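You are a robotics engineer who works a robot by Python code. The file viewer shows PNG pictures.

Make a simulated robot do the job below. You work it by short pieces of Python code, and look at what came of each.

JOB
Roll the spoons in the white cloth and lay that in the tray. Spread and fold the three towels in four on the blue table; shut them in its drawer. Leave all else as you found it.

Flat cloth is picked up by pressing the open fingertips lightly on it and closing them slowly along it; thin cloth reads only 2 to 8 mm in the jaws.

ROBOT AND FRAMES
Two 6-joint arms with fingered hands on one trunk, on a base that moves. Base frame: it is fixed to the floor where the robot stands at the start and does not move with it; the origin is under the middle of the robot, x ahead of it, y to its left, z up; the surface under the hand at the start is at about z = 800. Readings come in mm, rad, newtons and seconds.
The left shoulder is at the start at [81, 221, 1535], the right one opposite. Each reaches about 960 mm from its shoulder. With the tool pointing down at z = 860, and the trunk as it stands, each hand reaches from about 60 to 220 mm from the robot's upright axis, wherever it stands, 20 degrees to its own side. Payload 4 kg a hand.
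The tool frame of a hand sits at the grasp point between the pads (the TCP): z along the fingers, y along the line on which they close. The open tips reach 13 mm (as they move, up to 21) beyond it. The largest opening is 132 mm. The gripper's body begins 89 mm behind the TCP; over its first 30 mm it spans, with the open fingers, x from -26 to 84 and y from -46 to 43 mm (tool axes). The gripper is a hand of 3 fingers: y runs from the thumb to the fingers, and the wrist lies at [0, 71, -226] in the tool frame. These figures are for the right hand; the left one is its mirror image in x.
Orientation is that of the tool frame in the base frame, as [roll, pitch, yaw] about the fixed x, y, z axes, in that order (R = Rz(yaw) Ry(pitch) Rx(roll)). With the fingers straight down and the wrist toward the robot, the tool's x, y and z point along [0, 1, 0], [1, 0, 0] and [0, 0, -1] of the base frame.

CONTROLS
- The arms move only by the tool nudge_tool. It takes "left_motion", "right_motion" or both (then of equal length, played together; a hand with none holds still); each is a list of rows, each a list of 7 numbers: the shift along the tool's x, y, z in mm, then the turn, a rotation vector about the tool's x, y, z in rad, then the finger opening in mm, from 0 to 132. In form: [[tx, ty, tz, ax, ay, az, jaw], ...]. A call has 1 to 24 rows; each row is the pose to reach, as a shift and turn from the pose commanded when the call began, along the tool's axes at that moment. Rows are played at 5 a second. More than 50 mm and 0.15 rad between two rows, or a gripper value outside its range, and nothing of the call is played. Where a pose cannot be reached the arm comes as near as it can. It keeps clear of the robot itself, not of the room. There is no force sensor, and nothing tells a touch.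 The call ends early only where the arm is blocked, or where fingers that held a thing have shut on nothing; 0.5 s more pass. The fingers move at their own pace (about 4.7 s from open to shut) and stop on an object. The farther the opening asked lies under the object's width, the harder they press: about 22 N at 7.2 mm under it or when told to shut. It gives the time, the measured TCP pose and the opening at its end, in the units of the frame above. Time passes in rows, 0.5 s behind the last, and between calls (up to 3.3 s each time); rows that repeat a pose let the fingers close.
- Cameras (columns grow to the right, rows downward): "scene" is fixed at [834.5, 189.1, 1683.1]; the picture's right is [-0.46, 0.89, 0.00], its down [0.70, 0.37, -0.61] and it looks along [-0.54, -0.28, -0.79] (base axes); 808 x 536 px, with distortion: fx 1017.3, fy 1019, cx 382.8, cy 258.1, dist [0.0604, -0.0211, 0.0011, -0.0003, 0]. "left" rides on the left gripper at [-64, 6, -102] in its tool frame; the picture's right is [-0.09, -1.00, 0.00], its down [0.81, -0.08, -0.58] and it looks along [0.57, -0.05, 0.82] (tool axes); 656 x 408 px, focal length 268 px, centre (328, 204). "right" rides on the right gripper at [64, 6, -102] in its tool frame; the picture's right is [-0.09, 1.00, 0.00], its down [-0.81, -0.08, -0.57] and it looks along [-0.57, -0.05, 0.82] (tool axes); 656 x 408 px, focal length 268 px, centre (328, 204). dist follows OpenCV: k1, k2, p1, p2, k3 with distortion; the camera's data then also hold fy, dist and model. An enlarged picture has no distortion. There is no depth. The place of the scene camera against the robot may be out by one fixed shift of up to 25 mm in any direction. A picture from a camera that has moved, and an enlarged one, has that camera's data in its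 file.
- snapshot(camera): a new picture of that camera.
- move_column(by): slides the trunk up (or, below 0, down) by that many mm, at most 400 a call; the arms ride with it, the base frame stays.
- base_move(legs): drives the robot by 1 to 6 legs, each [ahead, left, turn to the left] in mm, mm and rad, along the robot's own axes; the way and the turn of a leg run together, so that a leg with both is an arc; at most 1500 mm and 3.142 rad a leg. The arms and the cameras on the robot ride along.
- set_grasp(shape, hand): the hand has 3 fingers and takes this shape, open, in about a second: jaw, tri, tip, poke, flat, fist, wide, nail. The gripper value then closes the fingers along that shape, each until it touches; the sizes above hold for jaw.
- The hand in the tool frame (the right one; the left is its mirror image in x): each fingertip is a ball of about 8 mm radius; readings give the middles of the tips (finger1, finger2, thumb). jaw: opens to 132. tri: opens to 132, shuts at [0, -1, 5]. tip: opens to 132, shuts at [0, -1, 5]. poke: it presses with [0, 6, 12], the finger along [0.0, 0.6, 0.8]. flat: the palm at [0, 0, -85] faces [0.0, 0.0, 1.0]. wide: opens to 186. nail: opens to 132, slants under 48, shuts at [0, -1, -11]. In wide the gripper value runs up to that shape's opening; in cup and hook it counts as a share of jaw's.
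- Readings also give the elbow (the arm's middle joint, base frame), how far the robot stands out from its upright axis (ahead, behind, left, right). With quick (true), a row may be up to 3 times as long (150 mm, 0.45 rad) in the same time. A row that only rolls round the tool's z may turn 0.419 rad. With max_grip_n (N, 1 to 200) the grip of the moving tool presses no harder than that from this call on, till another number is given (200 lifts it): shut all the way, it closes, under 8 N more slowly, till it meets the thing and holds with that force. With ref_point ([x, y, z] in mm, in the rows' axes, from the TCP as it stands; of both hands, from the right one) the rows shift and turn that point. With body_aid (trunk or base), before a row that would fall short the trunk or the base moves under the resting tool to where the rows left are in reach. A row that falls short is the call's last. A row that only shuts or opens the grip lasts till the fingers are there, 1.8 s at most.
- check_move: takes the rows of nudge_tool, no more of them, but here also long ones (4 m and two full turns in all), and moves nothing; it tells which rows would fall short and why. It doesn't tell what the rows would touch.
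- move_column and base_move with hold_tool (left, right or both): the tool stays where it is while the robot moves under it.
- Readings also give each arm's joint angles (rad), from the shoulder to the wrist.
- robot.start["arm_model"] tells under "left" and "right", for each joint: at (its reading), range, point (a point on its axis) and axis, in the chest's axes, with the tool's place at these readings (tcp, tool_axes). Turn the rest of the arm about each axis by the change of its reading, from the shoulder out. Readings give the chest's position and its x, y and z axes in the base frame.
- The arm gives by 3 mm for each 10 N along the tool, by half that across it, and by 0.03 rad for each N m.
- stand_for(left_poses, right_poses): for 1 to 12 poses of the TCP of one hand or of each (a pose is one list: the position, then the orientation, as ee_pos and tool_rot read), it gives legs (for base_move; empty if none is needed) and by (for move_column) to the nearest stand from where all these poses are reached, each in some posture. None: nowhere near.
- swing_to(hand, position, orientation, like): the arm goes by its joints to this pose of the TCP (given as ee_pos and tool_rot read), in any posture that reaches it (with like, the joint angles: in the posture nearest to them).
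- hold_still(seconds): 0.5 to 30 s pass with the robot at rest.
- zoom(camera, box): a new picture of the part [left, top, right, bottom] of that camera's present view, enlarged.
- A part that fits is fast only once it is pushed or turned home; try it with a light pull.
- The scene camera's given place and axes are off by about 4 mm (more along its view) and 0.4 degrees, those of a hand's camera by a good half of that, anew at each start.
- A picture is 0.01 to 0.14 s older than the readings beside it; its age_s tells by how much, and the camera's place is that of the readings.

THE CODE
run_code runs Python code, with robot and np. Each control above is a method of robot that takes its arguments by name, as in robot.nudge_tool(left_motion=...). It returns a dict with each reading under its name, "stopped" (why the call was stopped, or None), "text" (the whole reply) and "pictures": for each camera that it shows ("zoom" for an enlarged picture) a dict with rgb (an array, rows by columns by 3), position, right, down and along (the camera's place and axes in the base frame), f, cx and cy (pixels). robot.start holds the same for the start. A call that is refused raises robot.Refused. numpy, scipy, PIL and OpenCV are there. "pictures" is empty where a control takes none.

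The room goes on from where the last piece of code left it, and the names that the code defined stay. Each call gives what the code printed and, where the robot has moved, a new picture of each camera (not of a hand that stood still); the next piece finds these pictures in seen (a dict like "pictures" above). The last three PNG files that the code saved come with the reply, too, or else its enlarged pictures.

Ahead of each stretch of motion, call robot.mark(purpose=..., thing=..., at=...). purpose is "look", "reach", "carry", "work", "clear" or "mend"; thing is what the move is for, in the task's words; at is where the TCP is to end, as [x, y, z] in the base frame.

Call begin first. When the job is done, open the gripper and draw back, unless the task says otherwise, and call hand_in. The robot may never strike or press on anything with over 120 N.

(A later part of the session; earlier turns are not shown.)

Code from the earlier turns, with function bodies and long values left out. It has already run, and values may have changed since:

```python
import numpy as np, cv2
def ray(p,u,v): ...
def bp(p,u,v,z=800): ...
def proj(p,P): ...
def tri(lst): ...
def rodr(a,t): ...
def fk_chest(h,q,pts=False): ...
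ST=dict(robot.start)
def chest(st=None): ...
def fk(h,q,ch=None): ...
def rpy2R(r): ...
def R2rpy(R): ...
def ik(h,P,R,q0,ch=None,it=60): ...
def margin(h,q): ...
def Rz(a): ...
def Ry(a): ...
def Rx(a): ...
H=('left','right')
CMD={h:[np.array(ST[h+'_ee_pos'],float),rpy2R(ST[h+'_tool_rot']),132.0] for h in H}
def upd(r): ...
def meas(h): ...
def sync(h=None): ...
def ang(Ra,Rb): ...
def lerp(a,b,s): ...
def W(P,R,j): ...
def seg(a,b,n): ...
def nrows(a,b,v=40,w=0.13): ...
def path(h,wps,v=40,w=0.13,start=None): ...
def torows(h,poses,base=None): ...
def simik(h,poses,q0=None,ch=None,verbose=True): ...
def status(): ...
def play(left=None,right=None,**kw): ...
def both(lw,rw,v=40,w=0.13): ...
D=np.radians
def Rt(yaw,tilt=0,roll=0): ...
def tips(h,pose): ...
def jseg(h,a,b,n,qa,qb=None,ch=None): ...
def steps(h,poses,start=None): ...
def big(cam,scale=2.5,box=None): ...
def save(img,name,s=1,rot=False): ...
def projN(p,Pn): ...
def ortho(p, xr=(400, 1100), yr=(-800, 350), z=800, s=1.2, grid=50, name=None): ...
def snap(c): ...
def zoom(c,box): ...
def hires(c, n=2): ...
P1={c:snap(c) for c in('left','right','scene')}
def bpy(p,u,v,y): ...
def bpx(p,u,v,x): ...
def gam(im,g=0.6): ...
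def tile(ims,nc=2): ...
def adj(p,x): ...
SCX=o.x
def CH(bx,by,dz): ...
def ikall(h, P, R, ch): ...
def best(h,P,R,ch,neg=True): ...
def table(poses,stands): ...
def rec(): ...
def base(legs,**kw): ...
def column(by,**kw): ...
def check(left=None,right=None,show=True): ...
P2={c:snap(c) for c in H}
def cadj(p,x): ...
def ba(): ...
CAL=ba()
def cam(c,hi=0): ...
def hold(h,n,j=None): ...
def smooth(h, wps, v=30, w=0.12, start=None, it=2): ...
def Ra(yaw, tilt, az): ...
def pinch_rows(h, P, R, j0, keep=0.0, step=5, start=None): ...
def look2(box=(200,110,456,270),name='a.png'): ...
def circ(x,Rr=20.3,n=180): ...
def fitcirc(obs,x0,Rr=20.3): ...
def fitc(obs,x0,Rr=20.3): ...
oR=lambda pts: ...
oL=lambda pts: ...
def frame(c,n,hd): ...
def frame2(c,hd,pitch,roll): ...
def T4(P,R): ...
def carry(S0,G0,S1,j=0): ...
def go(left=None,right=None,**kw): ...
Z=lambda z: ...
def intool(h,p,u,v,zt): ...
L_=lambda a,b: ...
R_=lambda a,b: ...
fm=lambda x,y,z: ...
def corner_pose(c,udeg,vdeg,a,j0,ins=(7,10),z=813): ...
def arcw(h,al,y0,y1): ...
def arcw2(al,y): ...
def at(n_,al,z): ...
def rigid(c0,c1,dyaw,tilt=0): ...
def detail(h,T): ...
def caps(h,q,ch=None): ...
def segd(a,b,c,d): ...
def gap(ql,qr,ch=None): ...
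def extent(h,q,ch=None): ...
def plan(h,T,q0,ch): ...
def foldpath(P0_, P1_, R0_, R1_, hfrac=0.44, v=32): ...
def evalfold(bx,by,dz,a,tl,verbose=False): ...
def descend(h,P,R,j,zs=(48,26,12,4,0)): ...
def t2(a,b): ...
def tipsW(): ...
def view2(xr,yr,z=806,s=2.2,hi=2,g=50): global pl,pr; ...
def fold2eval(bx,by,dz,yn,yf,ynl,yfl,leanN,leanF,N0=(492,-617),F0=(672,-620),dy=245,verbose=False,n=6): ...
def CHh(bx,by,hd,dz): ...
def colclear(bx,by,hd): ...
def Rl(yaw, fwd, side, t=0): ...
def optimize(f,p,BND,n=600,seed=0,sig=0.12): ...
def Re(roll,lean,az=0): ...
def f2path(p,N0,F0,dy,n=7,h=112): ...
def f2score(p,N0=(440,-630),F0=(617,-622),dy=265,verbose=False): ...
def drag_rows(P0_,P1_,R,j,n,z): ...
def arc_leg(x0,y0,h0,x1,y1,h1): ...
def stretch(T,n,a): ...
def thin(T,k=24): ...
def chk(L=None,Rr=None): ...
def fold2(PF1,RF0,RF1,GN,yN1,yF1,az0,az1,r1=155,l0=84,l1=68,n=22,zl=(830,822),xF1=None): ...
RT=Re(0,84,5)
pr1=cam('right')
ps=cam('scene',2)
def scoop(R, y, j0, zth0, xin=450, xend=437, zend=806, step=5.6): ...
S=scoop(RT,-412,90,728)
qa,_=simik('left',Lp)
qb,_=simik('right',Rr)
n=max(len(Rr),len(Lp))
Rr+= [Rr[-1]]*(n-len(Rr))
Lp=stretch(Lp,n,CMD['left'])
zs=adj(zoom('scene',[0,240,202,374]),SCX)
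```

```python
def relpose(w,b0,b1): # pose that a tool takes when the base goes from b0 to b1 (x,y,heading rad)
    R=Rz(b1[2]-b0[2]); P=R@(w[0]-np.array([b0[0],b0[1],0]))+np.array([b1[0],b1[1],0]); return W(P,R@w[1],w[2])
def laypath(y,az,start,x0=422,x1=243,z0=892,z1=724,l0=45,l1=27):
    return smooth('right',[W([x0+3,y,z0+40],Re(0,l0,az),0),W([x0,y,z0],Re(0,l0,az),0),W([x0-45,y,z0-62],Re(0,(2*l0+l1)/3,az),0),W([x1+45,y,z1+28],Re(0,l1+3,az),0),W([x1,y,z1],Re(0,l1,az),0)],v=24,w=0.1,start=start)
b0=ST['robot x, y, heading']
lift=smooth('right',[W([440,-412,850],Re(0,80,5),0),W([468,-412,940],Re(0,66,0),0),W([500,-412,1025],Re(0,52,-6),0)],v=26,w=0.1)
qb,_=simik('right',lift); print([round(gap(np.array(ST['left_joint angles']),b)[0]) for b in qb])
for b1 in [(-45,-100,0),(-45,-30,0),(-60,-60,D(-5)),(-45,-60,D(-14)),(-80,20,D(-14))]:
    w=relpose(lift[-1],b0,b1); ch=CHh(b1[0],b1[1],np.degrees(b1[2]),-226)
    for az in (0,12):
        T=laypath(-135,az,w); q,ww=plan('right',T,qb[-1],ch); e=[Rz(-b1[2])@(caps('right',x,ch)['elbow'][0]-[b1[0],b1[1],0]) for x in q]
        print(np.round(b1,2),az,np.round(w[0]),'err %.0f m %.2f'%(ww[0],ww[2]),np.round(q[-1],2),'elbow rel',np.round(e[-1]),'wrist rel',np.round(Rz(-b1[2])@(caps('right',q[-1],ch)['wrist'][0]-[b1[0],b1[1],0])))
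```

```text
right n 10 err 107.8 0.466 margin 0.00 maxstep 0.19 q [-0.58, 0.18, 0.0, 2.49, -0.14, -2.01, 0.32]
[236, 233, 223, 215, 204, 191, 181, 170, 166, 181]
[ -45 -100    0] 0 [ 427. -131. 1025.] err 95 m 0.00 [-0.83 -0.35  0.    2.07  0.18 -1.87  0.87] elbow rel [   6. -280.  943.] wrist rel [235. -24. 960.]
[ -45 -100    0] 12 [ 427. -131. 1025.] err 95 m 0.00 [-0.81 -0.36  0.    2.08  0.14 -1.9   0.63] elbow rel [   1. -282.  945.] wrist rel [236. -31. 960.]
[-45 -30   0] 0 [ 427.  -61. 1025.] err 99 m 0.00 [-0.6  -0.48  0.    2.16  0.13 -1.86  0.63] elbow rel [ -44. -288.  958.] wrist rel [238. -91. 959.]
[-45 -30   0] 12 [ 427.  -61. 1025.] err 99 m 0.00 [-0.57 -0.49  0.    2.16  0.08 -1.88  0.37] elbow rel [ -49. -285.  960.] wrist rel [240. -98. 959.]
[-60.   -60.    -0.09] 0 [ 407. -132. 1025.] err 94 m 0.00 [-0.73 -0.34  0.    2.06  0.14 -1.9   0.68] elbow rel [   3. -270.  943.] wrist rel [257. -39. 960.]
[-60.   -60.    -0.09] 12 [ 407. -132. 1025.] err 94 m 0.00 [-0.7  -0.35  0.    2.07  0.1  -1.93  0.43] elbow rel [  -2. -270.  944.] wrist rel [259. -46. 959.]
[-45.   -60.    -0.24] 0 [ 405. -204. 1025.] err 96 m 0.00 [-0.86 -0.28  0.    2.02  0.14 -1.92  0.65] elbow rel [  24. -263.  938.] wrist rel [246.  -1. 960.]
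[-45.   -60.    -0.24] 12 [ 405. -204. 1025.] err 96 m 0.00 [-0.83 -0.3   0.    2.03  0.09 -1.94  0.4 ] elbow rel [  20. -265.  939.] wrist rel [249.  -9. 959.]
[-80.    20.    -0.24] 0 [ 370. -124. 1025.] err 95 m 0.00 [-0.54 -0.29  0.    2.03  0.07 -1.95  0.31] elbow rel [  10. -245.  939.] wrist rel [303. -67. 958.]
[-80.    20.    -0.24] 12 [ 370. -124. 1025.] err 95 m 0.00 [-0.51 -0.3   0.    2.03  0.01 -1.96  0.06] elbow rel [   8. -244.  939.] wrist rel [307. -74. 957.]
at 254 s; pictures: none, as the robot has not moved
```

```python
def laypath(y,az,start,x0=422,x1=243,z0=892,z1=724,l0=64,l1=30):
    return smooth('right',[W([x0+3,y,z0+40],Re(0,l0+8,az),0),W([x0,y,z0],Re(0,l0,az),0),W([x0-45,y,z0-62],Re(0,(2*l0+l1)/3,az),0),W([x1+45,y,z1+28],Re(0,l1+6,az),0),W([x1,y,z1],Re(0,l1,az),0)],v=24,w=0.1,start=start)
lift=smooth('right',[W([440,-412,850],Re(0,84,5),0),W([470,-412,935],Re(0,84,0),0),W([510,-412,1015],Re(0,84,-4),0)],v=26,w=0.1)
qb,_=simik('right',lift); print([round(gap(np.array(ST['left_joint angles']),b)[0]) for b in qb]); chk(None,lift)
for b1 in [(-45,-100,0),(-60,-60,D(-5)),(-45,-60,D(-14)),(-80,20,D(-14)),(-70,-100,0)]:
    w=relpose(lift[-1],b0,b1); ch=CHh(b1[0],b1[1],np.degrees(b1[2]),-226)
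    for az in (0,12):
        T=laypath(-135,az,w); q,ww=plan('right',T,qb[-1],ch); e=[Rz(-b1[2])@(caps('right',x,ch)['elbow'][0]-[b1[0],b1[1],0]) for x in q]
        print(np.round(b1,2),az,np.round(w[0]),'err %.0f m %.2f'%(ww[0],ww[2]),np.round(q[-1],2),'elbow rel',np.round(e[-1]),'wrist rel',np.round(Rz(-b1[2])@(caps('right',q[-1],ch)['wrist'][0]-[b1[0],b1[1],0])))
```

```text
right n 10 err 0.0 0.000 margin 0.12 maxstep 0.08 q [-0.66, -0.24, 0.0, 2.45, -0.33, -1.51, 0.39]
[236, 235, 228, 220, 213, 204, 193, 183, 175, 170]
every row is in reach
[ -45 -100    0] 0 [ 436. -128. 1015.] err 0 m 0.15 [-0.87 -0.37  0.    2.08  0.14 -1.82  0.9 ] elbow rel [   3. -289.  946.] wrist rel [223. -24. 957.]
[ -45 -100    0] 12 [ 436. -128. 1015.] err 0 m 0.13 [-0.84 -0.39  0.    2.09  0.11 -1.84  0.65] elbow rel [  -4. -292.  948.] wrist rel [224. -34. 957.]
[-60.   -60.    -0.09] 0 [ 417. -130. 1015.] err 0 m 0.15 [-0.76 -0.37  0.    2.08  0.11 -1.84  0.7 ] elbow rel [  -3. -279.  945.] wrist rel [244. -40. 957.]
[-60.   -60.    -0.09] 12 [ 417. -130. 1015.] err 0 m 0.14 [-0.72 -0.38  0.    2.09  0.08 -1.86  0.44] elbow rel [  -9. -279.  947.] wrist rel [247. -50. 956.]
[-45.   -60.    -0.24] 0 [ 415. -204. 1015.] err 0 m 0.15 [-0.89 -0.31  0.    2.03  0.11 -1.86  0.67] elbow rel [  19. -273.  940.] wrist rel [234.  -5. 957.]
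[-45.   -60.    -0.24] 12 [ 415. -204. 1015.] err 0 m 0.13 [-0.85 -0.33  0.    2.04  0.07 -1.88  0.41] elbow rel [  13. -274.  941.] wrist rel [238. -14. 956.]
[-80.    20.    -0.24] 0 [ 380. -124. 1015.] err 0 m 0.12 [-0.55 -0.33  0.    2.04  0.06 -1.89  0.32] elbow rel [   0. -252.  941.] wrist rel [291. -70. 956.]
[-80.    20.    -0.24] 12 [ 380. -124. 1015.] err 0 m 0.11 [-0.51 -0.33  0.    2.05  0.01 -1.89  0.06] elbow rel [  -3. -250.  942.] wrist rel [296. -79. 955.]
[ -70 -100    0] 0 [ 411. -128. 1015.] err 0 m 0.16 [-0.8  -0.33  0.    2.04  0.13 -1.84  0.82] elbow rel [  11. -271.  941.] wrist rel [248. -23. 957.]
[ -70 -100    0] 12 [ 411. -128. 1015.] err 0 m 0.14 [-0.76 -0.34  0.    2.06  0.1  -1.86  0.58] elbow rel [   4. -273.  943.] wrist rel [250. -33. 956.]
at 254 s; pictures: scene
```

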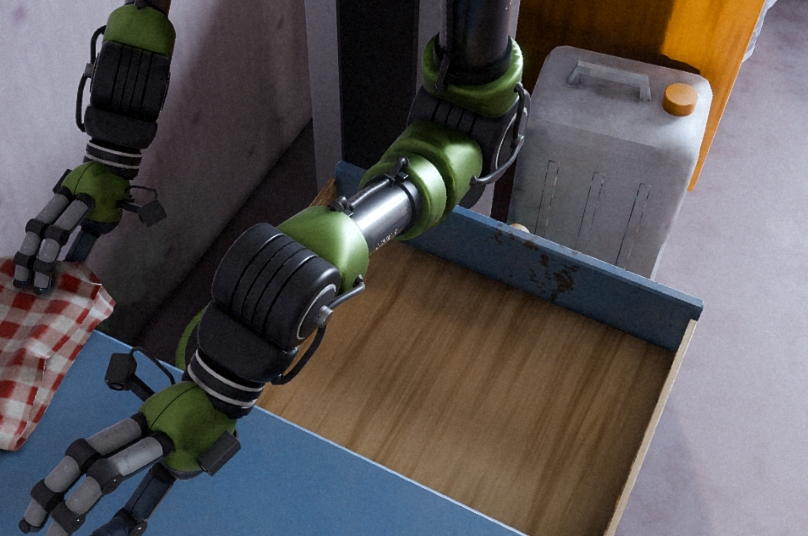

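```python
robot.mark(purpose='carry',thing='red towel, folded packet',at=[243,-135,724])
go(None,lift); tipsW()
zs=adj(zoom('scene',[0,100,404,368]),SCX); save(tile([gam(zs['rgb']),gam(zoom('right',[0,0,530,330])['rgb'])]),'b.png')
```

```text
right n 10 err 0.0 0.000 margin 0.12 maxstep 0.08 q [-0.66, -0.24, 0.0, 2.45, -0.33, -1.51, 0.39]
left [ 680.  -140.7  959.4] cmd [ 680. -140.  960.] dang 0.004 open 44.5 q [0.183, -0.213, 0.0, 2.204, 0.147, -1.168, -0.185]
right [ 510.6 -412.8 1014.2] cmd [ 510. -412. 1015.] dang 0.004 open 0.0 q [-0.668, -0.243, 0.0, 2.452, -0.335, -1.511, 0.394]
t 256.3 base [50.2, -267.1, -0.247] chest [48.1, -264.7, 1308.3]
left 44.5 [[-12.1, 30.0, 5.4], [12.2, 29.3, 4.5], [0.7, -31.1, 3.6]] [[683.4, -154.1, 989.1], [688.4, -130.3, 988.5], [682.5, -140.5, 928.2]]
right 0.0 [[12.3, 6.5, 5.5], [-12.0, 8.0, 6.6], [0.2, -9.3, 4.6]] [[517.6, -401.0, 1020.1], [517.2, -425.3, 1021.4], [514.2, -412.8, 1004.5]]
at 257 s; pictures: scene, right, b.png
```

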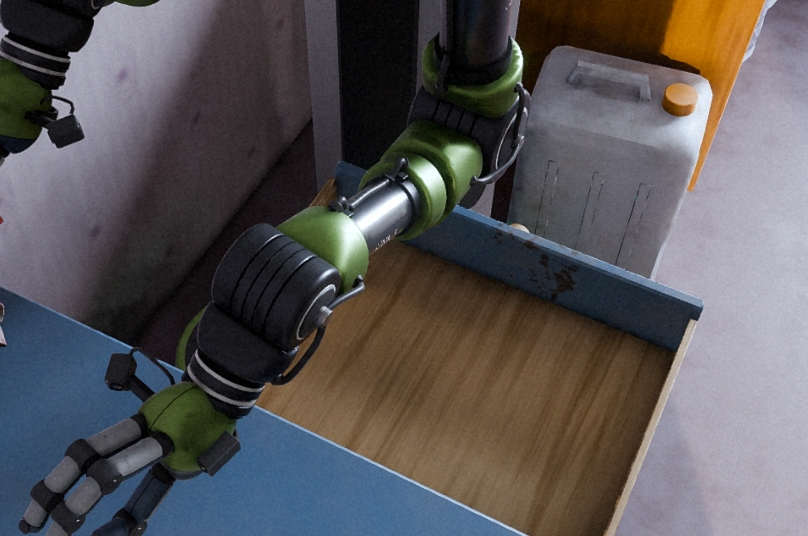

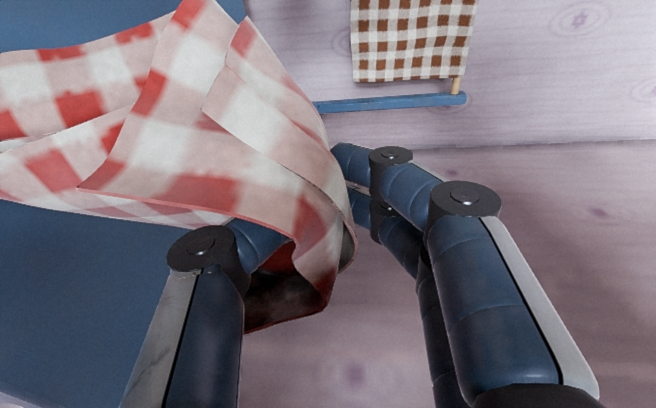

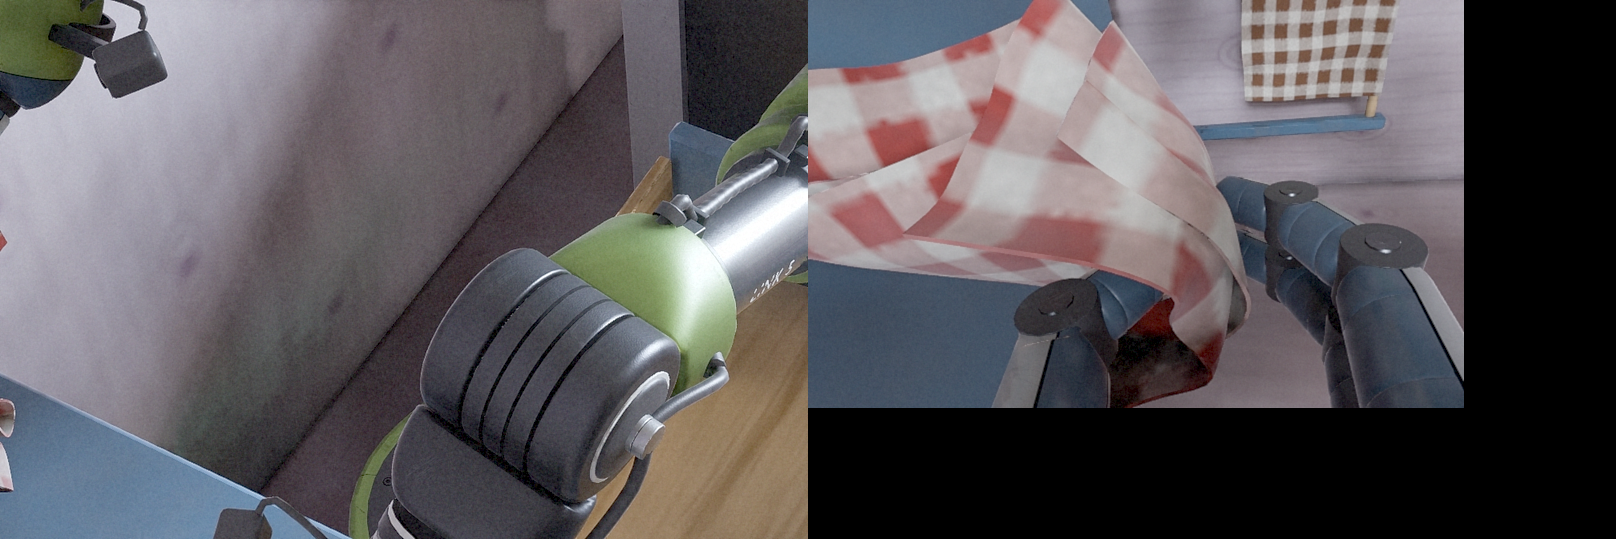

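```python
b0=ST['robot x, y, heading']
base([arc_leg(*b0,-62,-107,0)]); CMD['right'][2]=0; CMD['left'][2]=44
status(); tipsW()
ps=cam('scene',2); save(gam(ps['rgb']),'a.png',0.9)
```

```text
base None [-68.5, -105.6, -0.002]
left [518.5 165.3 959.4] cmd [518.5 165.3 959.4] dang 0.000 open 44.5 q [0.183, -0.213, 0.0, 2.204, 0.15, -1.166, -0.183]
right [ 419.2 -139.2 1013.7] cmd [ 419.2 -139.2 1013.7] dang 0.000 open 0.0 q [-0.668, -0.243, 0.0, 2.452, -0.335, -1.51, 0.394]
t 260.7 base [-68.5, -105.6, -0.002] chest [-65.3, -106.8, 1308.3]
left 44.5 [[-12.1, 30.0, 5.4], [12.2, 29.3, 4.5], [0.7, -31.1, 3.6]] [[525.0, 153.2, 989.2], [524.1, 177.5, 988.5], [520.9, 166.0, 928.2]]
right 0.0 [[12.3, 6.5, 5.5], [-12.0, 8.0, 6.6], [0.2, -9.3, 4.6]] [[423.2, -126.0, 1019.6], [428.6, -149.8, 1020.9], [422.7, -138.4, 1004.0]]
at 261 s; pictures: scene, right, left, a.png
```

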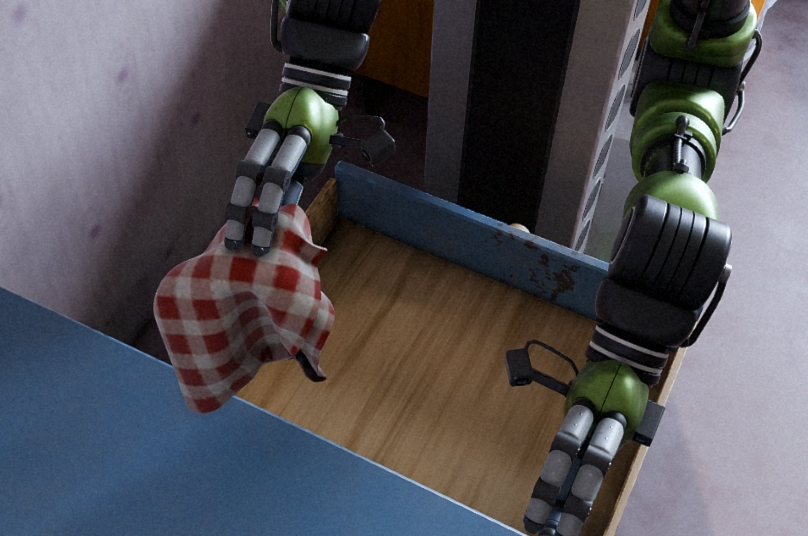

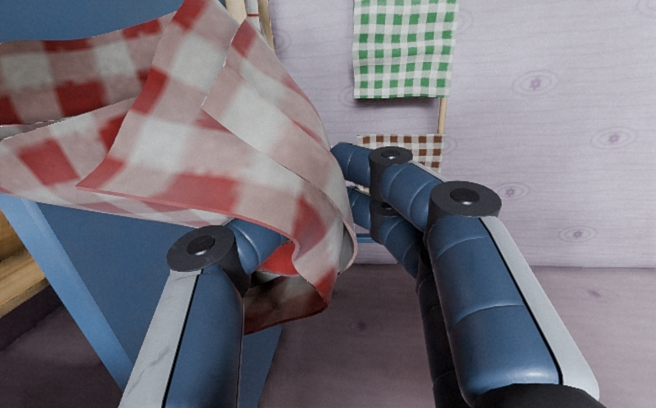

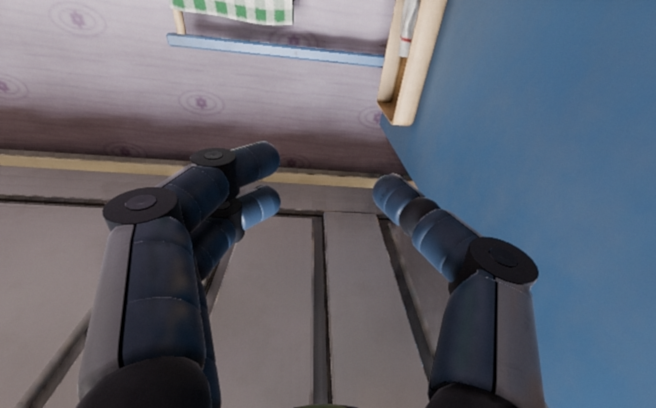

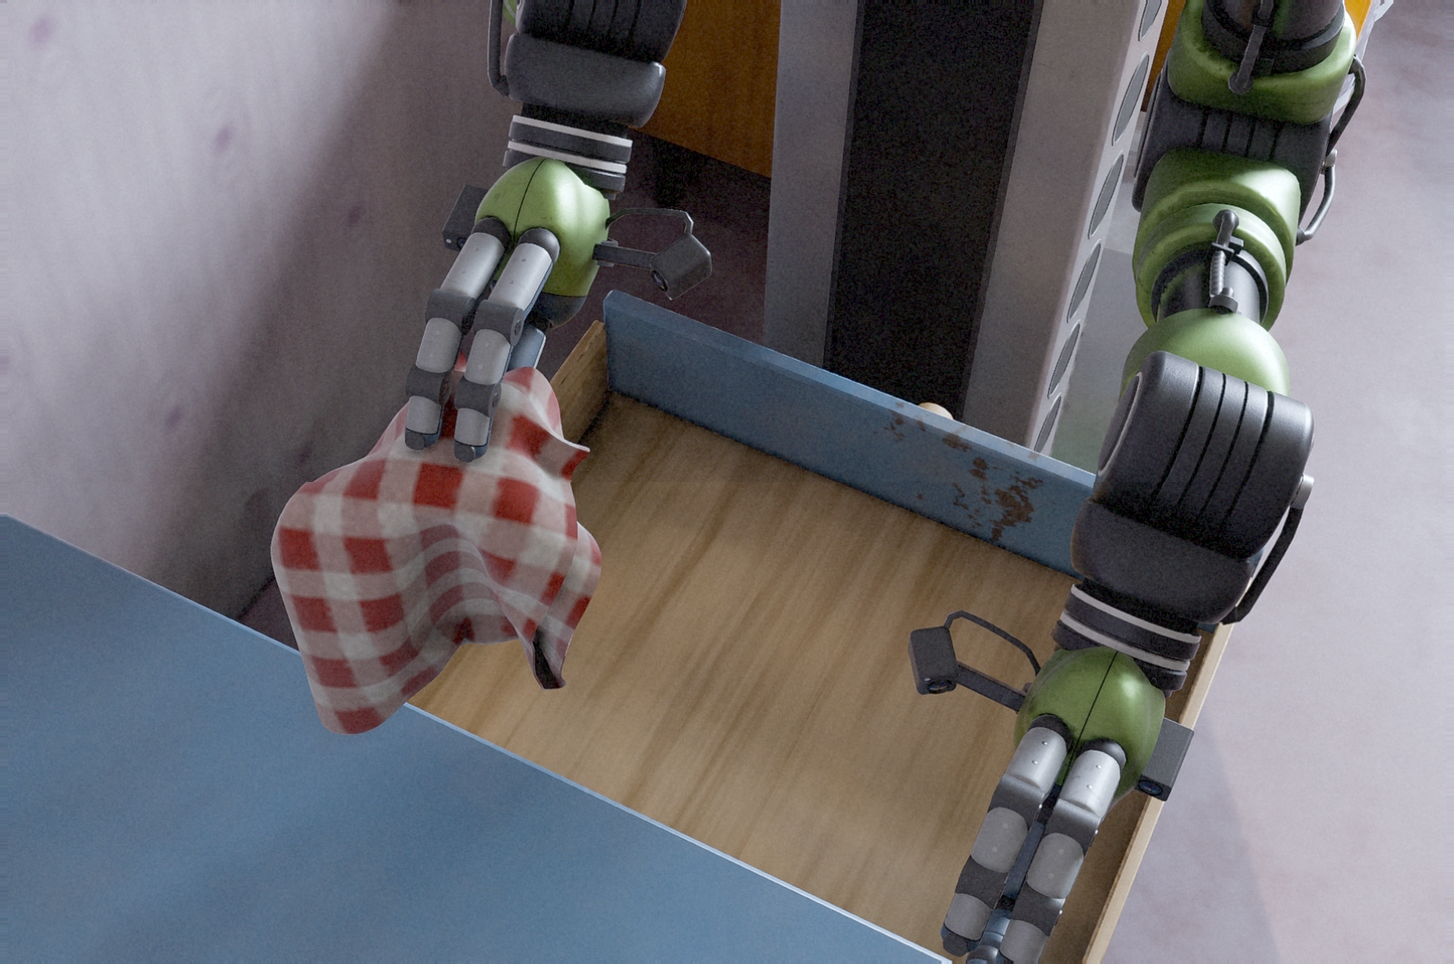

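```python
y=-132; az=6
T=smooth('right',[W([402,-135,940],Re(0,74,8),0),W([392,y,888],Re(0,64,az),0),W([350,y,822],Re(0,52,az),0),W([290,y,756],Re(0,38,az),0),W([243,y,728],Re(0,30,az),0)],v=22,w=0.1)
chk(None,T); print([round(gap(np.array(ST['left_joint angles']),b)[0]) for b in simik('right',T)[0]])
robot.mark(purpose='carry',thing='red towel, folded packet',at=[243,y,728])
go(None,T); tipsW()
zs=adj(zoom('scene',[130,150,534,418]),SCX); save(tile([gam(zs['rgb']),gam(zoom('right',[0,0,656,408])['rgb'])]),'b.png')
```

```text
every row is in reach
right n 19 err 0.0 0.000 margin 0.14 maxstep 0.03 q [-0.81, -0.32, 0.0, 2.05, 0.12, -1.87, 0.73]
[169, 169, 169, 170, 172, 174, 175, 179, 186, 190, 187, 185, 184, 182, 181, 179, 177, 175, 174]
right n 19 err 0.0 0.000 margin 0.14 maxstep 0.03 q [-0.81, -0.32, 0.0, 2.05, 0.12, -1.87, 0.73]
left [518.1 165.4 959.7] cmd [518.5 165.3 959.4] dang 0.002 open 44.5 q [0.183, -0.213, 0.0, 2.204, 0.148, -1.166, -0.182]
right [ 243.  -132.2  727.6] cmd [ 243. -132.  728.] dang 0.004 open 0.0 q [-0.822, -0.323, 0.0, 2.056, 0.115, -1.864, 0.744]
t 268.4 base [-68.4, -105.7, -0.002] chest [-65.9, -106.5, 1308.3]
left 44.5 [[-12.1, 30.0, 5.4], [12.2, 29.3, 4.5], [0.7, -31.1, 3.6]] [[524.5, 153.3, 989.5], [523.7, 177.6, 988.8], [520.6, 166.1, 928.5]]
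right 0.0 [[12.3, 6.5, 5.5], [-12.0, 8.0, 6.6], [0.0, -9.5, 6.1]] [[250.0, -119.1, 726.1], [254.4, -143.1, 725.9], [237.9, -132.8, 717.6]]
at 269 s; pictures: scene, right, b.png
```

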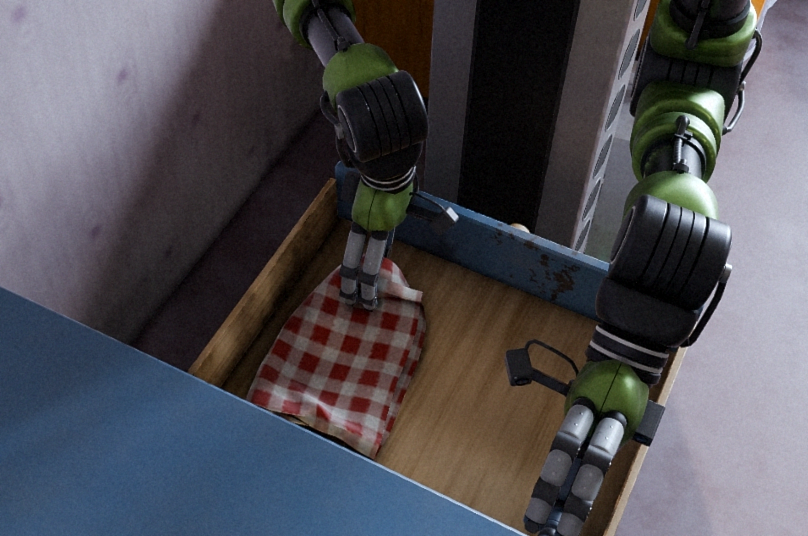

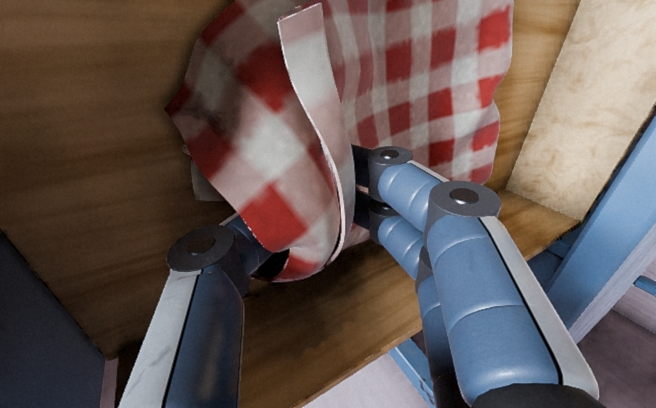

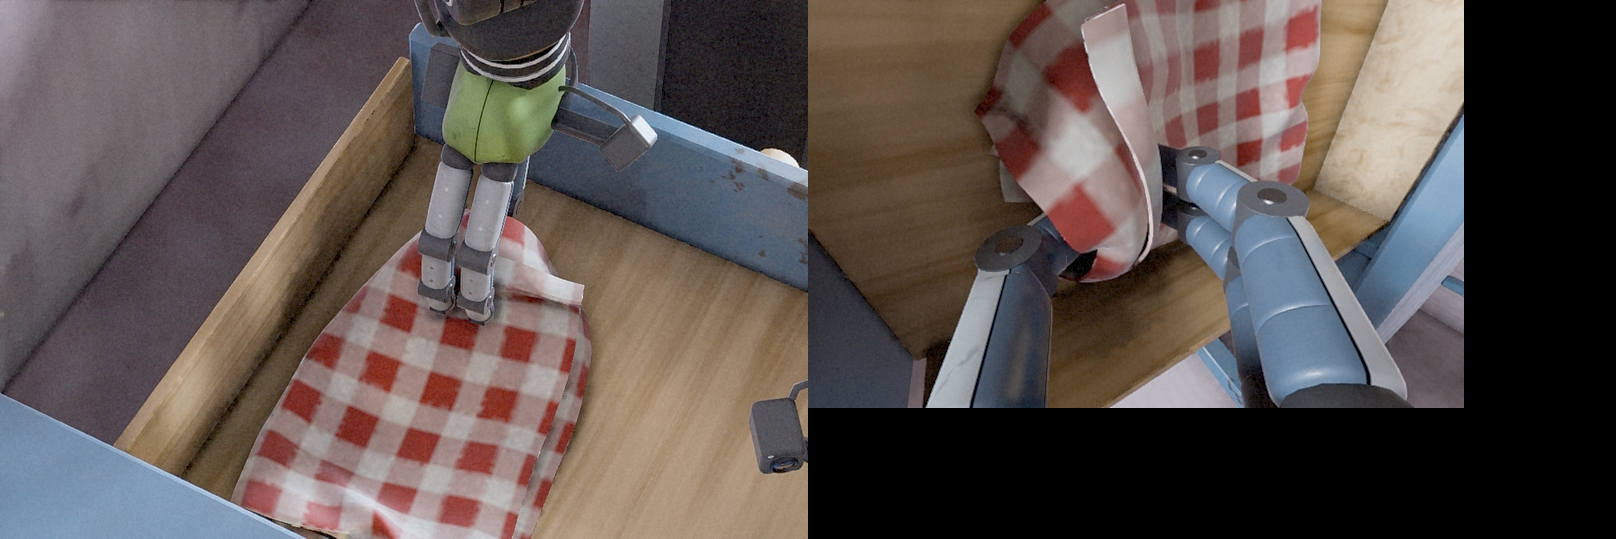

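```python
pr=cam('right'); ps=cam('scene')
print('front right floor corner',tri([(pr,117,358),(ps,338,218)]))
for z in (690,695,700): print(z,'back corner',bp(pr,506,190,z),'front',bp(pr,117,358,z),bp(pr,20,250,z))
print('back top',bpy(pr,582,221,-224),'side top',bpy(pr,420,335,-224),bpy(pr,310,403,-224))
```

```text
front right floor corner (array([ 126.6 , -234.83,  681.41]), [np.float64(1.255165060907876), np.float64(1.2551650609078184)])
690 back corner [ 492.34 -221.    690.  ] front [ 129.42 -225.88  690.  ] [ 126.24 -145.47  690.  ]
695 back corner [ 480.48 -215.27  695.  ] front [ 131.82 -219.95  695.  ] [ 128.76 -142.7   695.  ]
700 back corner [ 468.63 -209.54  700.  ] front [ 134.22 -214.03  700.  ] [ 131.29 -139.94  700.  ]
back top [ 501.77 -224.    758.48] side top [ 283.26 -224.    764.35] [ 211.86 -224.    762.93]
at 269 s; pictures: none, as the robot has not moved
```

```python
Rd=Re(0,30,6); T=[W([246,y,720],Rd,0)]
for j in np.arange(6,85,6): T.append(W([247-j*0.06,y,702+3.5+(j/2+8.5)*0.5],Rd,j))
T+=smooth('right',[W([238,y,755],Re(0,32,6),86),W([250,y,815],Re(0,44,6),80),W([330,-150,880],Re(0,64,4),60)],v=30,w=0.1,start=T[-1])
robot.mark(purpose='clear',thing='red towel',at=[330,-150,880])
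chk(None,T); go(None,T)
ps=cam('scene',2); save(gam(ortho(ps,(60,560),(-320,280),695,2.0,50)),'a.png')
```

```text
every row is in reach
right n 23 err 0.0 0.000 margin 0.12 maxstep 0.07 q [-0.84, -0.39, 0.0, 2.35, -0.29, -1.65, 0.7]
left [518.1 165.4 959.7] cmd [518.5 165.3 959.4] dang 0.002 open 44.5 q [0.183, -0.213, 0.0, 2.204, 0.15, -1.166, -0.182]
right [ 329.6 -149.6  880.2] cmd [ 330. -150.  880.] dang 0.003 open 60.0 q [-0.855, -0.4, 0.0, 2.36, -0.291, -1.648, 0.716]
t 273.7 base [-68.4, -105.7, -0.002] chest [-65.9, -106.6, 1308.3]
at 274 s; pictures: scene, right, a.png
```

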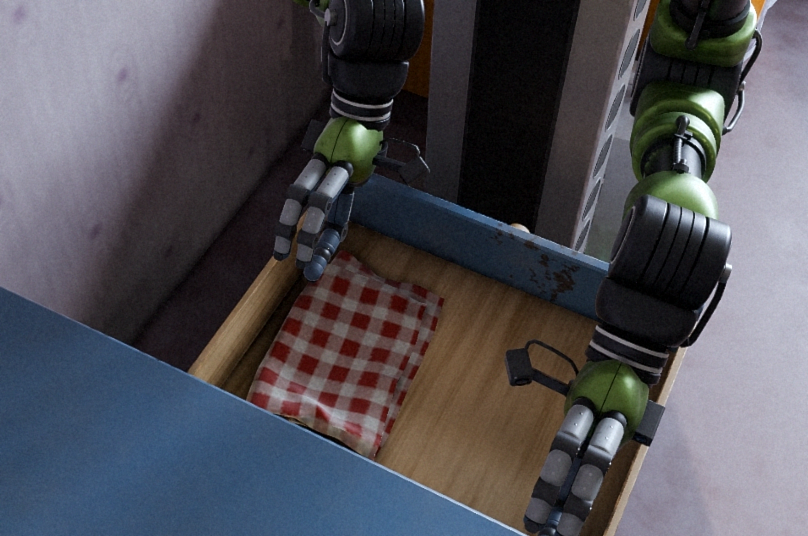

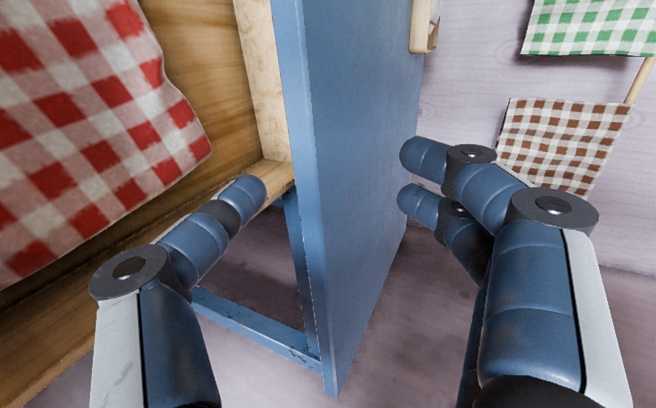

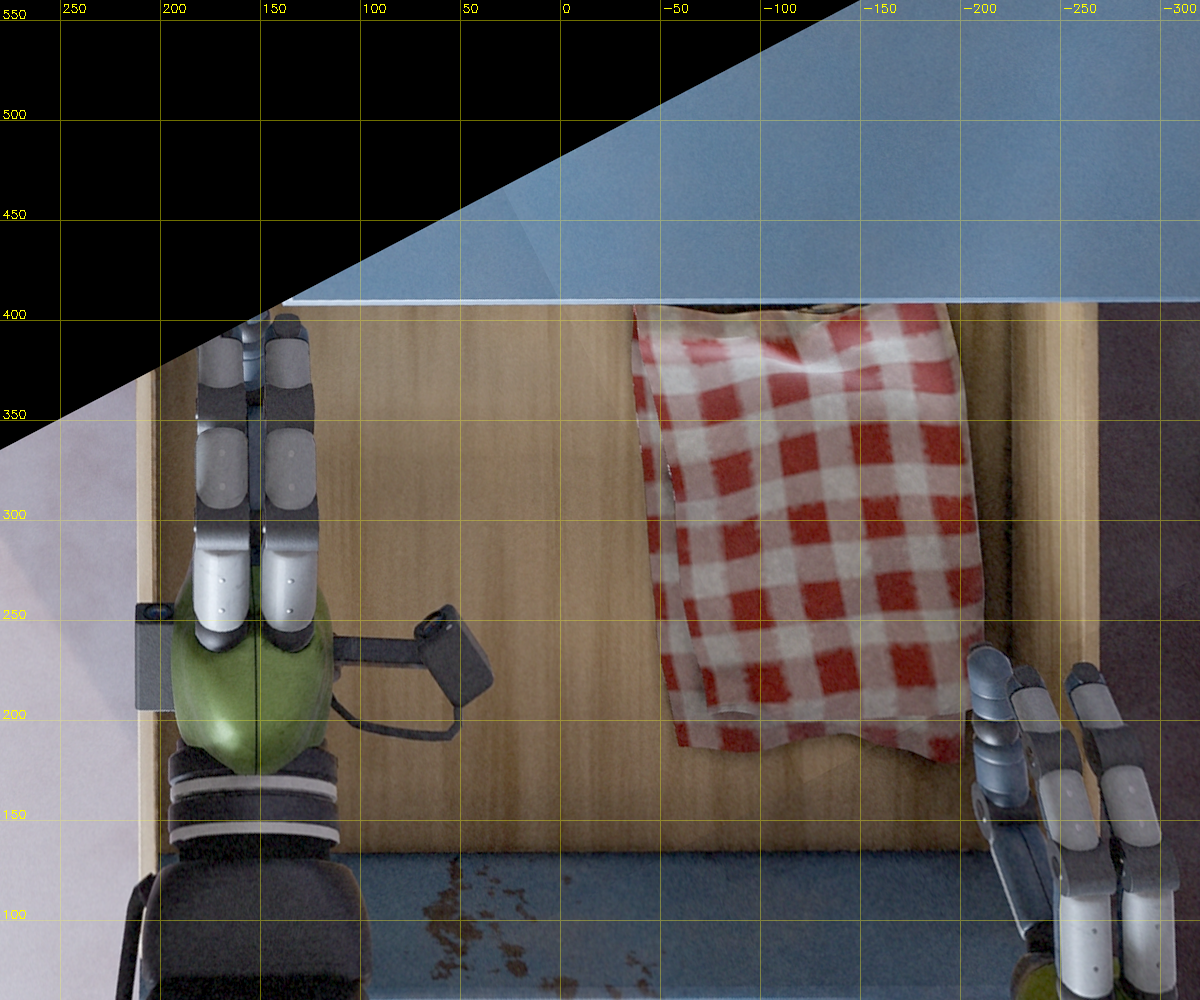

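```python
zr=cadj(zoom('right',[470,80,656,196]),CAL['right']); zg=cadj(zoom('right',[490,0,656,103]),CAL['right'])
save(tile([gam(zr['rgb']),gam(zg['rgb'])]),'a.png',1.2)
print(zr['position'])
```

```text
[236.3  -94.16 929.12]
at 274 s; pictures: a.png
```

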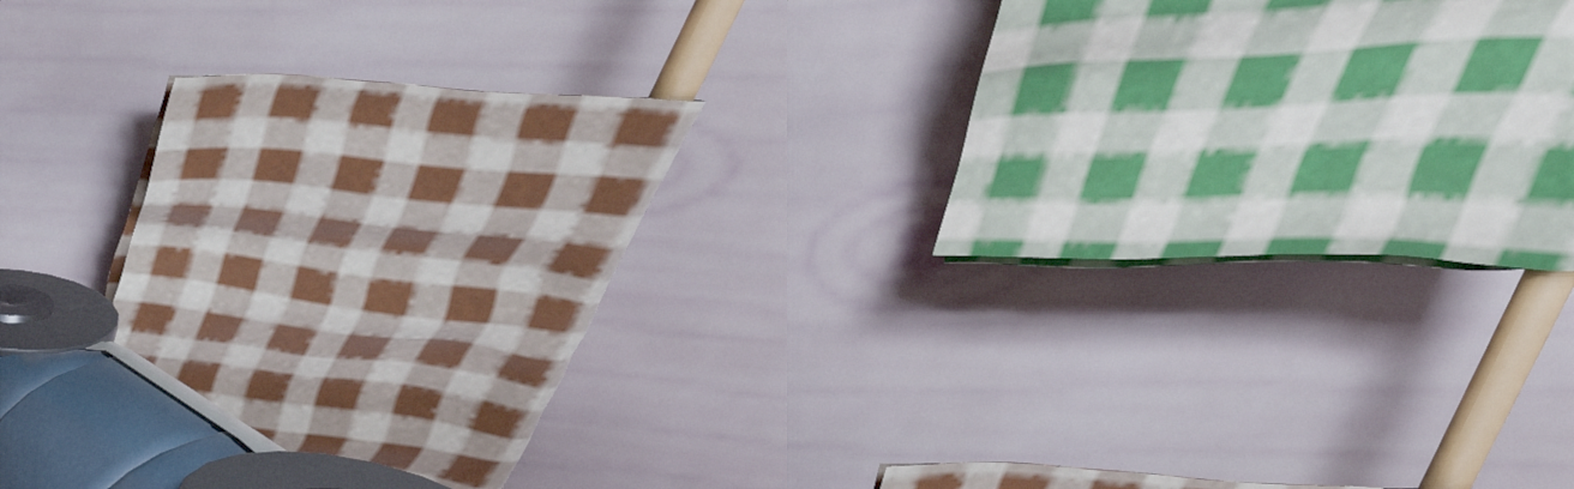

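```python
def evalB(bx,by,dz,lean,azg,azl,yg=(-258,-484),yl=(-332,-558),zg=1042,verbose=False):
    ch=CH(bx,by,dz); out=''; Q={}
    for h,i,sg in (('left',0,-1),('right',1,1)):
        wps=[W([1012,yg[i],zg-45],Re(0,lean,sg*azg),40),W([1012,yg[i],zg],Re(0,lean,sg*azg),0),W([860,yg[i],1140],Re(0,lean-5,sg*azg),0),W([700,(yg[i]+yl[i])/2,1350],Re(0,105,sg*azg),0),W([895,yl[i],1275],Re(0,95,sg*azg),0),W([660,yl[i],1030],Re(0,88,sg*(azg+azl)/2),0),W([437,yl[i],806],Re(0,84,sg*azl),0)]
        q0=ik(h,wps[0][0],wps[0][1],[-.15,.9,0,.7,0,-.2,0],ch); T=path(h,wps[1:],start=wps[0]); qs,w=plan(h,T,q0[0],ch); Q[h]=qs
        out+=' %s e0 %.0f elb %.2f err %.0f m %.2f step %.2f q5 %.2f q4 %.2f end %s'%(h[0],q0[1],q0[0][3],w[0],w[2],w[3],max(q[5] for q in qs),max(abs(q[4]) for q in qs),np.round(qs[-1][[0,1,3]],2))
        if verbose: print(np.round(qs,2))
    return out+' wall %.0f'%min(extent('right',q,ch)[0][1] for q in Q['right'])
for bx,dz,lean in [(60,-226,115),(90,-226,115),(90,-226,125),(75,-290,120),(60,-310,120),(60,-310,125),(90,-290,125)]:
    print(bx,dz,lean,evalB(bx,-370,dz,lean,8,20))
```

```text
60 -226 115  l e0 8 elb 0.24 err 118 m 0.00 step 1.66 q5 1.87 q4 2.86 end [-0.73 -0.71  2.12] r e0 13 elb 0.42 err 70 m 0.00 step 1.52 q5 1.88 q4 2.86 end [ 0.42 -0.74  2.11] wall -694
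90 -226 115  l e0 0 elb 0.66 err 0 m 0.09 step 0.27 q5 -0.19 q4 0.63 end [-1.05 -0.68  2.09] r e0 0 elb 0.66 err 0 m 0.05 step 0.27 q5 -0.19 q4 0.76 end [ 0.59 -0.81  2.13] wall -692
90 -226 125  l e0 11 elb 0.40 err 0 m 0.09 step 0.39 q5 0.26 q4 0.63 end [-1.05 -0.68  2.09] r e0 12 elb 0.37 err 0 m 0.05 step 0.38 q5 0.25 q4 0.76 end [ 0.59 -0.81  2.13] wall -692
75 -290 120  l e0 0 elb 0.71 err 6 m 0.00 step 0.27 q5 -0.18 q4 0.50 end [-0.96 -0.69  2.28] r e0 0 elb 0.71 err 18 m 0.00 step 0.27 q5 -0.18 q4 0.65 end [ 0.49 -0.83  2.32] wall -695
60 -310 120  l e0 0 elb 0.64 err 6 m 0.00 step 0.28 q5 -0.19 q4 0.42 end [-0.87 -0.67  2.33] r e0 0 elb 0.64 err 17 m 0.00 step 0.28 q5 -0.19 q4 0.59 end [ 0.42 -0.8   2.37] wall -696
60 -310 125  l e0 0 elb 0.41 err 120 m 0.00 step 1.69 q5 2.01 q4 2.86 end [-0.75 -0.77  2.39] r e0 0 elb 0.41 err 73 m 0.00 step 1.58 q5 2.01 q4 2.86 end [ 0.42 -0.8   2.37] wall -696
90 -290 125  l e0 0 elb 0.70 err 15 m 0.00 step 0.87 q5 -0.07 q4 0.56 end [-1.05 -0.72  2.29] r e0 0 elb 0.70 err 79 m 0.00 step 2.11 q5 2.01 q4 2.86 end [ 0.59 -0.87  2.33] wall -694
at 274 s; pictures: none, as the robot has not moved
```

```python
print(evalB(90,-370,-226,115,8,8))
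b0=ST['robot x, y, heading']; b1=(88,-368,0)
RgL=Re(0,115,-8); RgR=Re(0,115,8)
wl=relpose(W([940,-258,1008],RgL,60),b1,b0); wr=relpose(W([940,-484,1008],RgR,60),b1,b0)
Rr=smooth('right',[W([480,-180,950],Re(0,85,6),60),wr],v=42,w=0.12); Lp=stretch([wl],len(Rr),CMD['left'])
qa,_=simik('left',Lp); qb,_=simik('right',Rr); print([round(gap(a,b)[0]) for a,b in zip(qa,qb)])
robot.mark(purpose='reach',thing='brown towel, front hem',at=[940,-484,1008])
go(Lp,Rr)
base([arc_leg(*b0,*b1)])
for h in H: CMD[h][2]=60
status()
pl=cam('left',2); pr=cam('right',2)
save(tile([gam(pl['rgb']),gam(pr['rgb'])],1),'a.png',0.9)
```

```text
l e0 0 elb 0.66 err 0 m 0.09 step 0.27 q5 -0.19 q4 0.74 end [-1.25 -0.58  2.05] r e0 0 elb 0.66 err 0 m 0.05 step 0.27 q5 -0.19 q4 0.13 end [-0.05 -0.88  2.14] wall -677
left n 13 err 0.0 0.000 margin 0.42 maxstep 0.13 q [-0.14, 0.47, 0.0, 1.17, -0.01, -0.33, 0.01]
right n 13 err 0.0 0.000 margin 0.23 maxstep 0.20 q [-0.13, 0.46, 0.0, 1.18, 0.02, -0.33, -0.02]
[187, 182, 174, 166, 160, 154, 150, 137, 123, 111, 99, 90, 82]
left n 13 err 0.0 0.000 margin 0.42 maxstep 0.13 q [-0.14, 0.47, 0.0, 1.17, -0.01, -0.33, 0.01]
right n 13 err 0.0 0.000 margin 0.23 maxstep 0.20 q [-0.13, 0.46, 0.0, 1.18, 0.02, -0.33, -0.02]
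left [ 783.     2.2 1009.6] cmd [ 783.82    2.6  1008.  ] dang 0.004 open 59.3 q [-0.143, 0.447, 0.0, 1.215, -0.003, -0.347, 0.002]
right [ 782.5 -224.3 1009.5] cmd [ 783.37 -223.4  1008.  ] dang 0.006 open 60.0 q [-0.133, 0.443, 0.0, 1.216, 0.026, -0.344, -0.024]
t 276.9 base [-68.4, -105.7, -0.002] chest [-62.9, -106.9, 1308.3]
base None [90.1, -372.4, 0.007]
left [ 936.6 -255.  1009.8] cmd [ 936.6 -255.  1009.8] dang 0.000 open 59.3 q [-0.143, 0.447, 0.0, 1.215, -0.002, -0.349, 0.002]
right [ 937.7 -481.2 1010. ] cmd [ 937.7 -481.2 1010. ] dang 0.000 open 60.0 q [-0.134, 0.443, 0.0, 1.218, 0.023, -0.347, -0.023]
t 279.1 base [90.1, -372.4, 0.007] chest [91.3, -369.7, 1308.3]
at 279 s; pictures: scene, right, left, a.png
```

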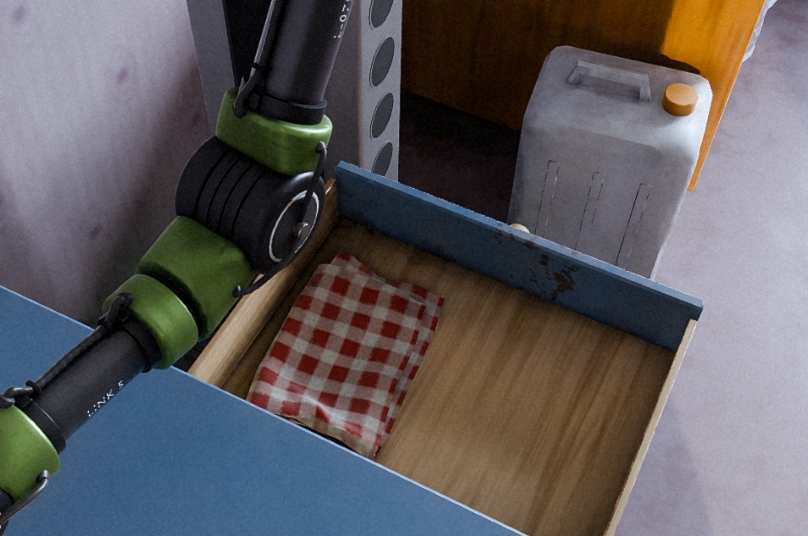

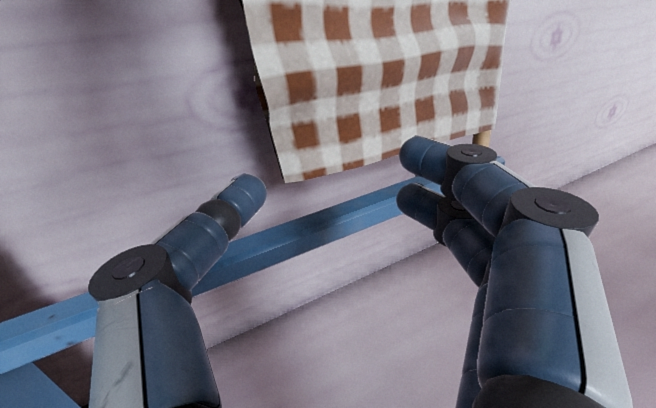

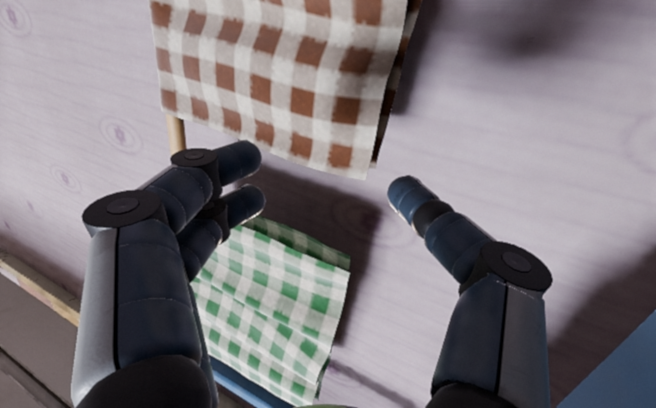

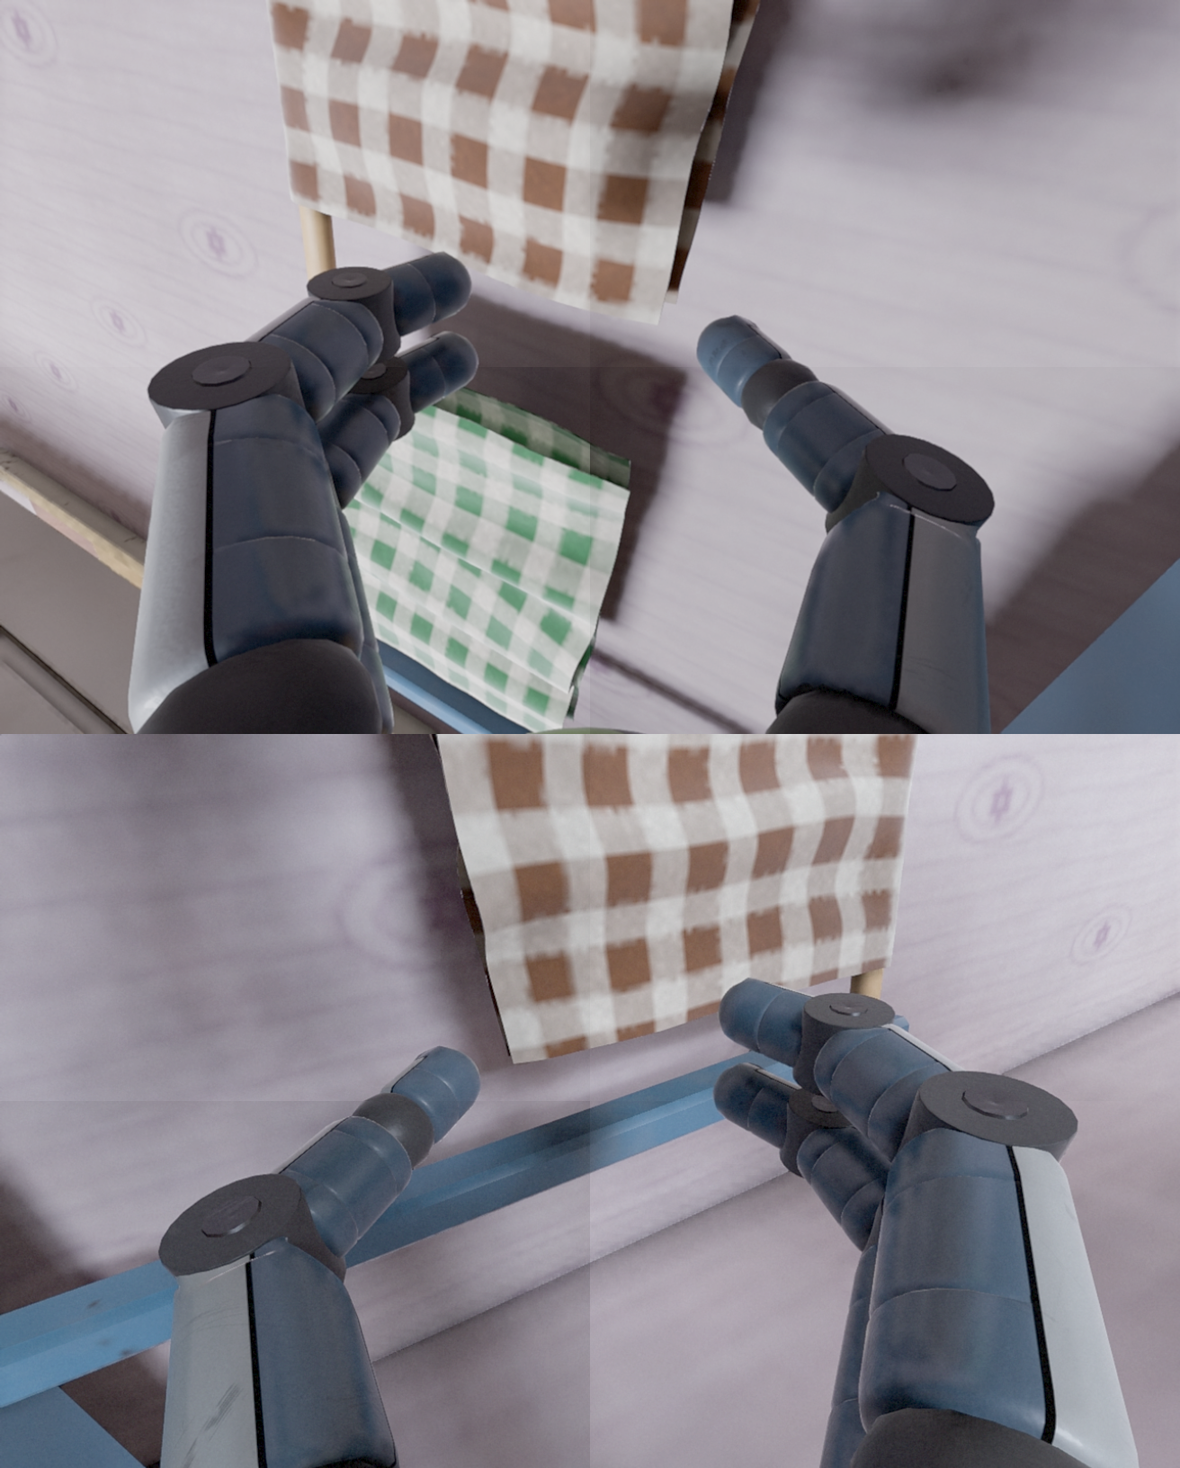

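```python
zrB_old=zr; zgB_old=zg
zl1=cadj(zoom('left',[320,100,448,180+0]),CAL['left']) if 0 else cadj(zoom('left',[300,110,444,200]),CAL['left']); zr1=cadj(zoom('right',[210,105,354,195]),CAL['right'])
save(tile([gam(zl1['rgb']),gam(zr1['rgb'])]),'a.png',1.2)
p2=cadj(P2['right'],CAL['right']); p1=cadj(P1['right'],CAL['right'])
save(tile([cv2.resize(gam(p2['rgb'])[280:340,320:500],None,fx=7,fy=7,interpolation=cv2.INTER_CUBIC),cv2.resize(gam(p1['rgb'])[265:325,280:460],None,fx=7,fy=7,interpolation=cv2.INTER_CUBIC)],1),'b.png')
print(zl1['position'],zr1['position'],p2['position'],p1['position'])
```

```text
[ 832.59 -308.25  970.64] [ 835.08 -433.88  971.43] [ 462.79 -383.91 1121.2 ] [ 394.19 -303.81 1170.9 ]
at 279 s; pictures: a.png, b.png
```

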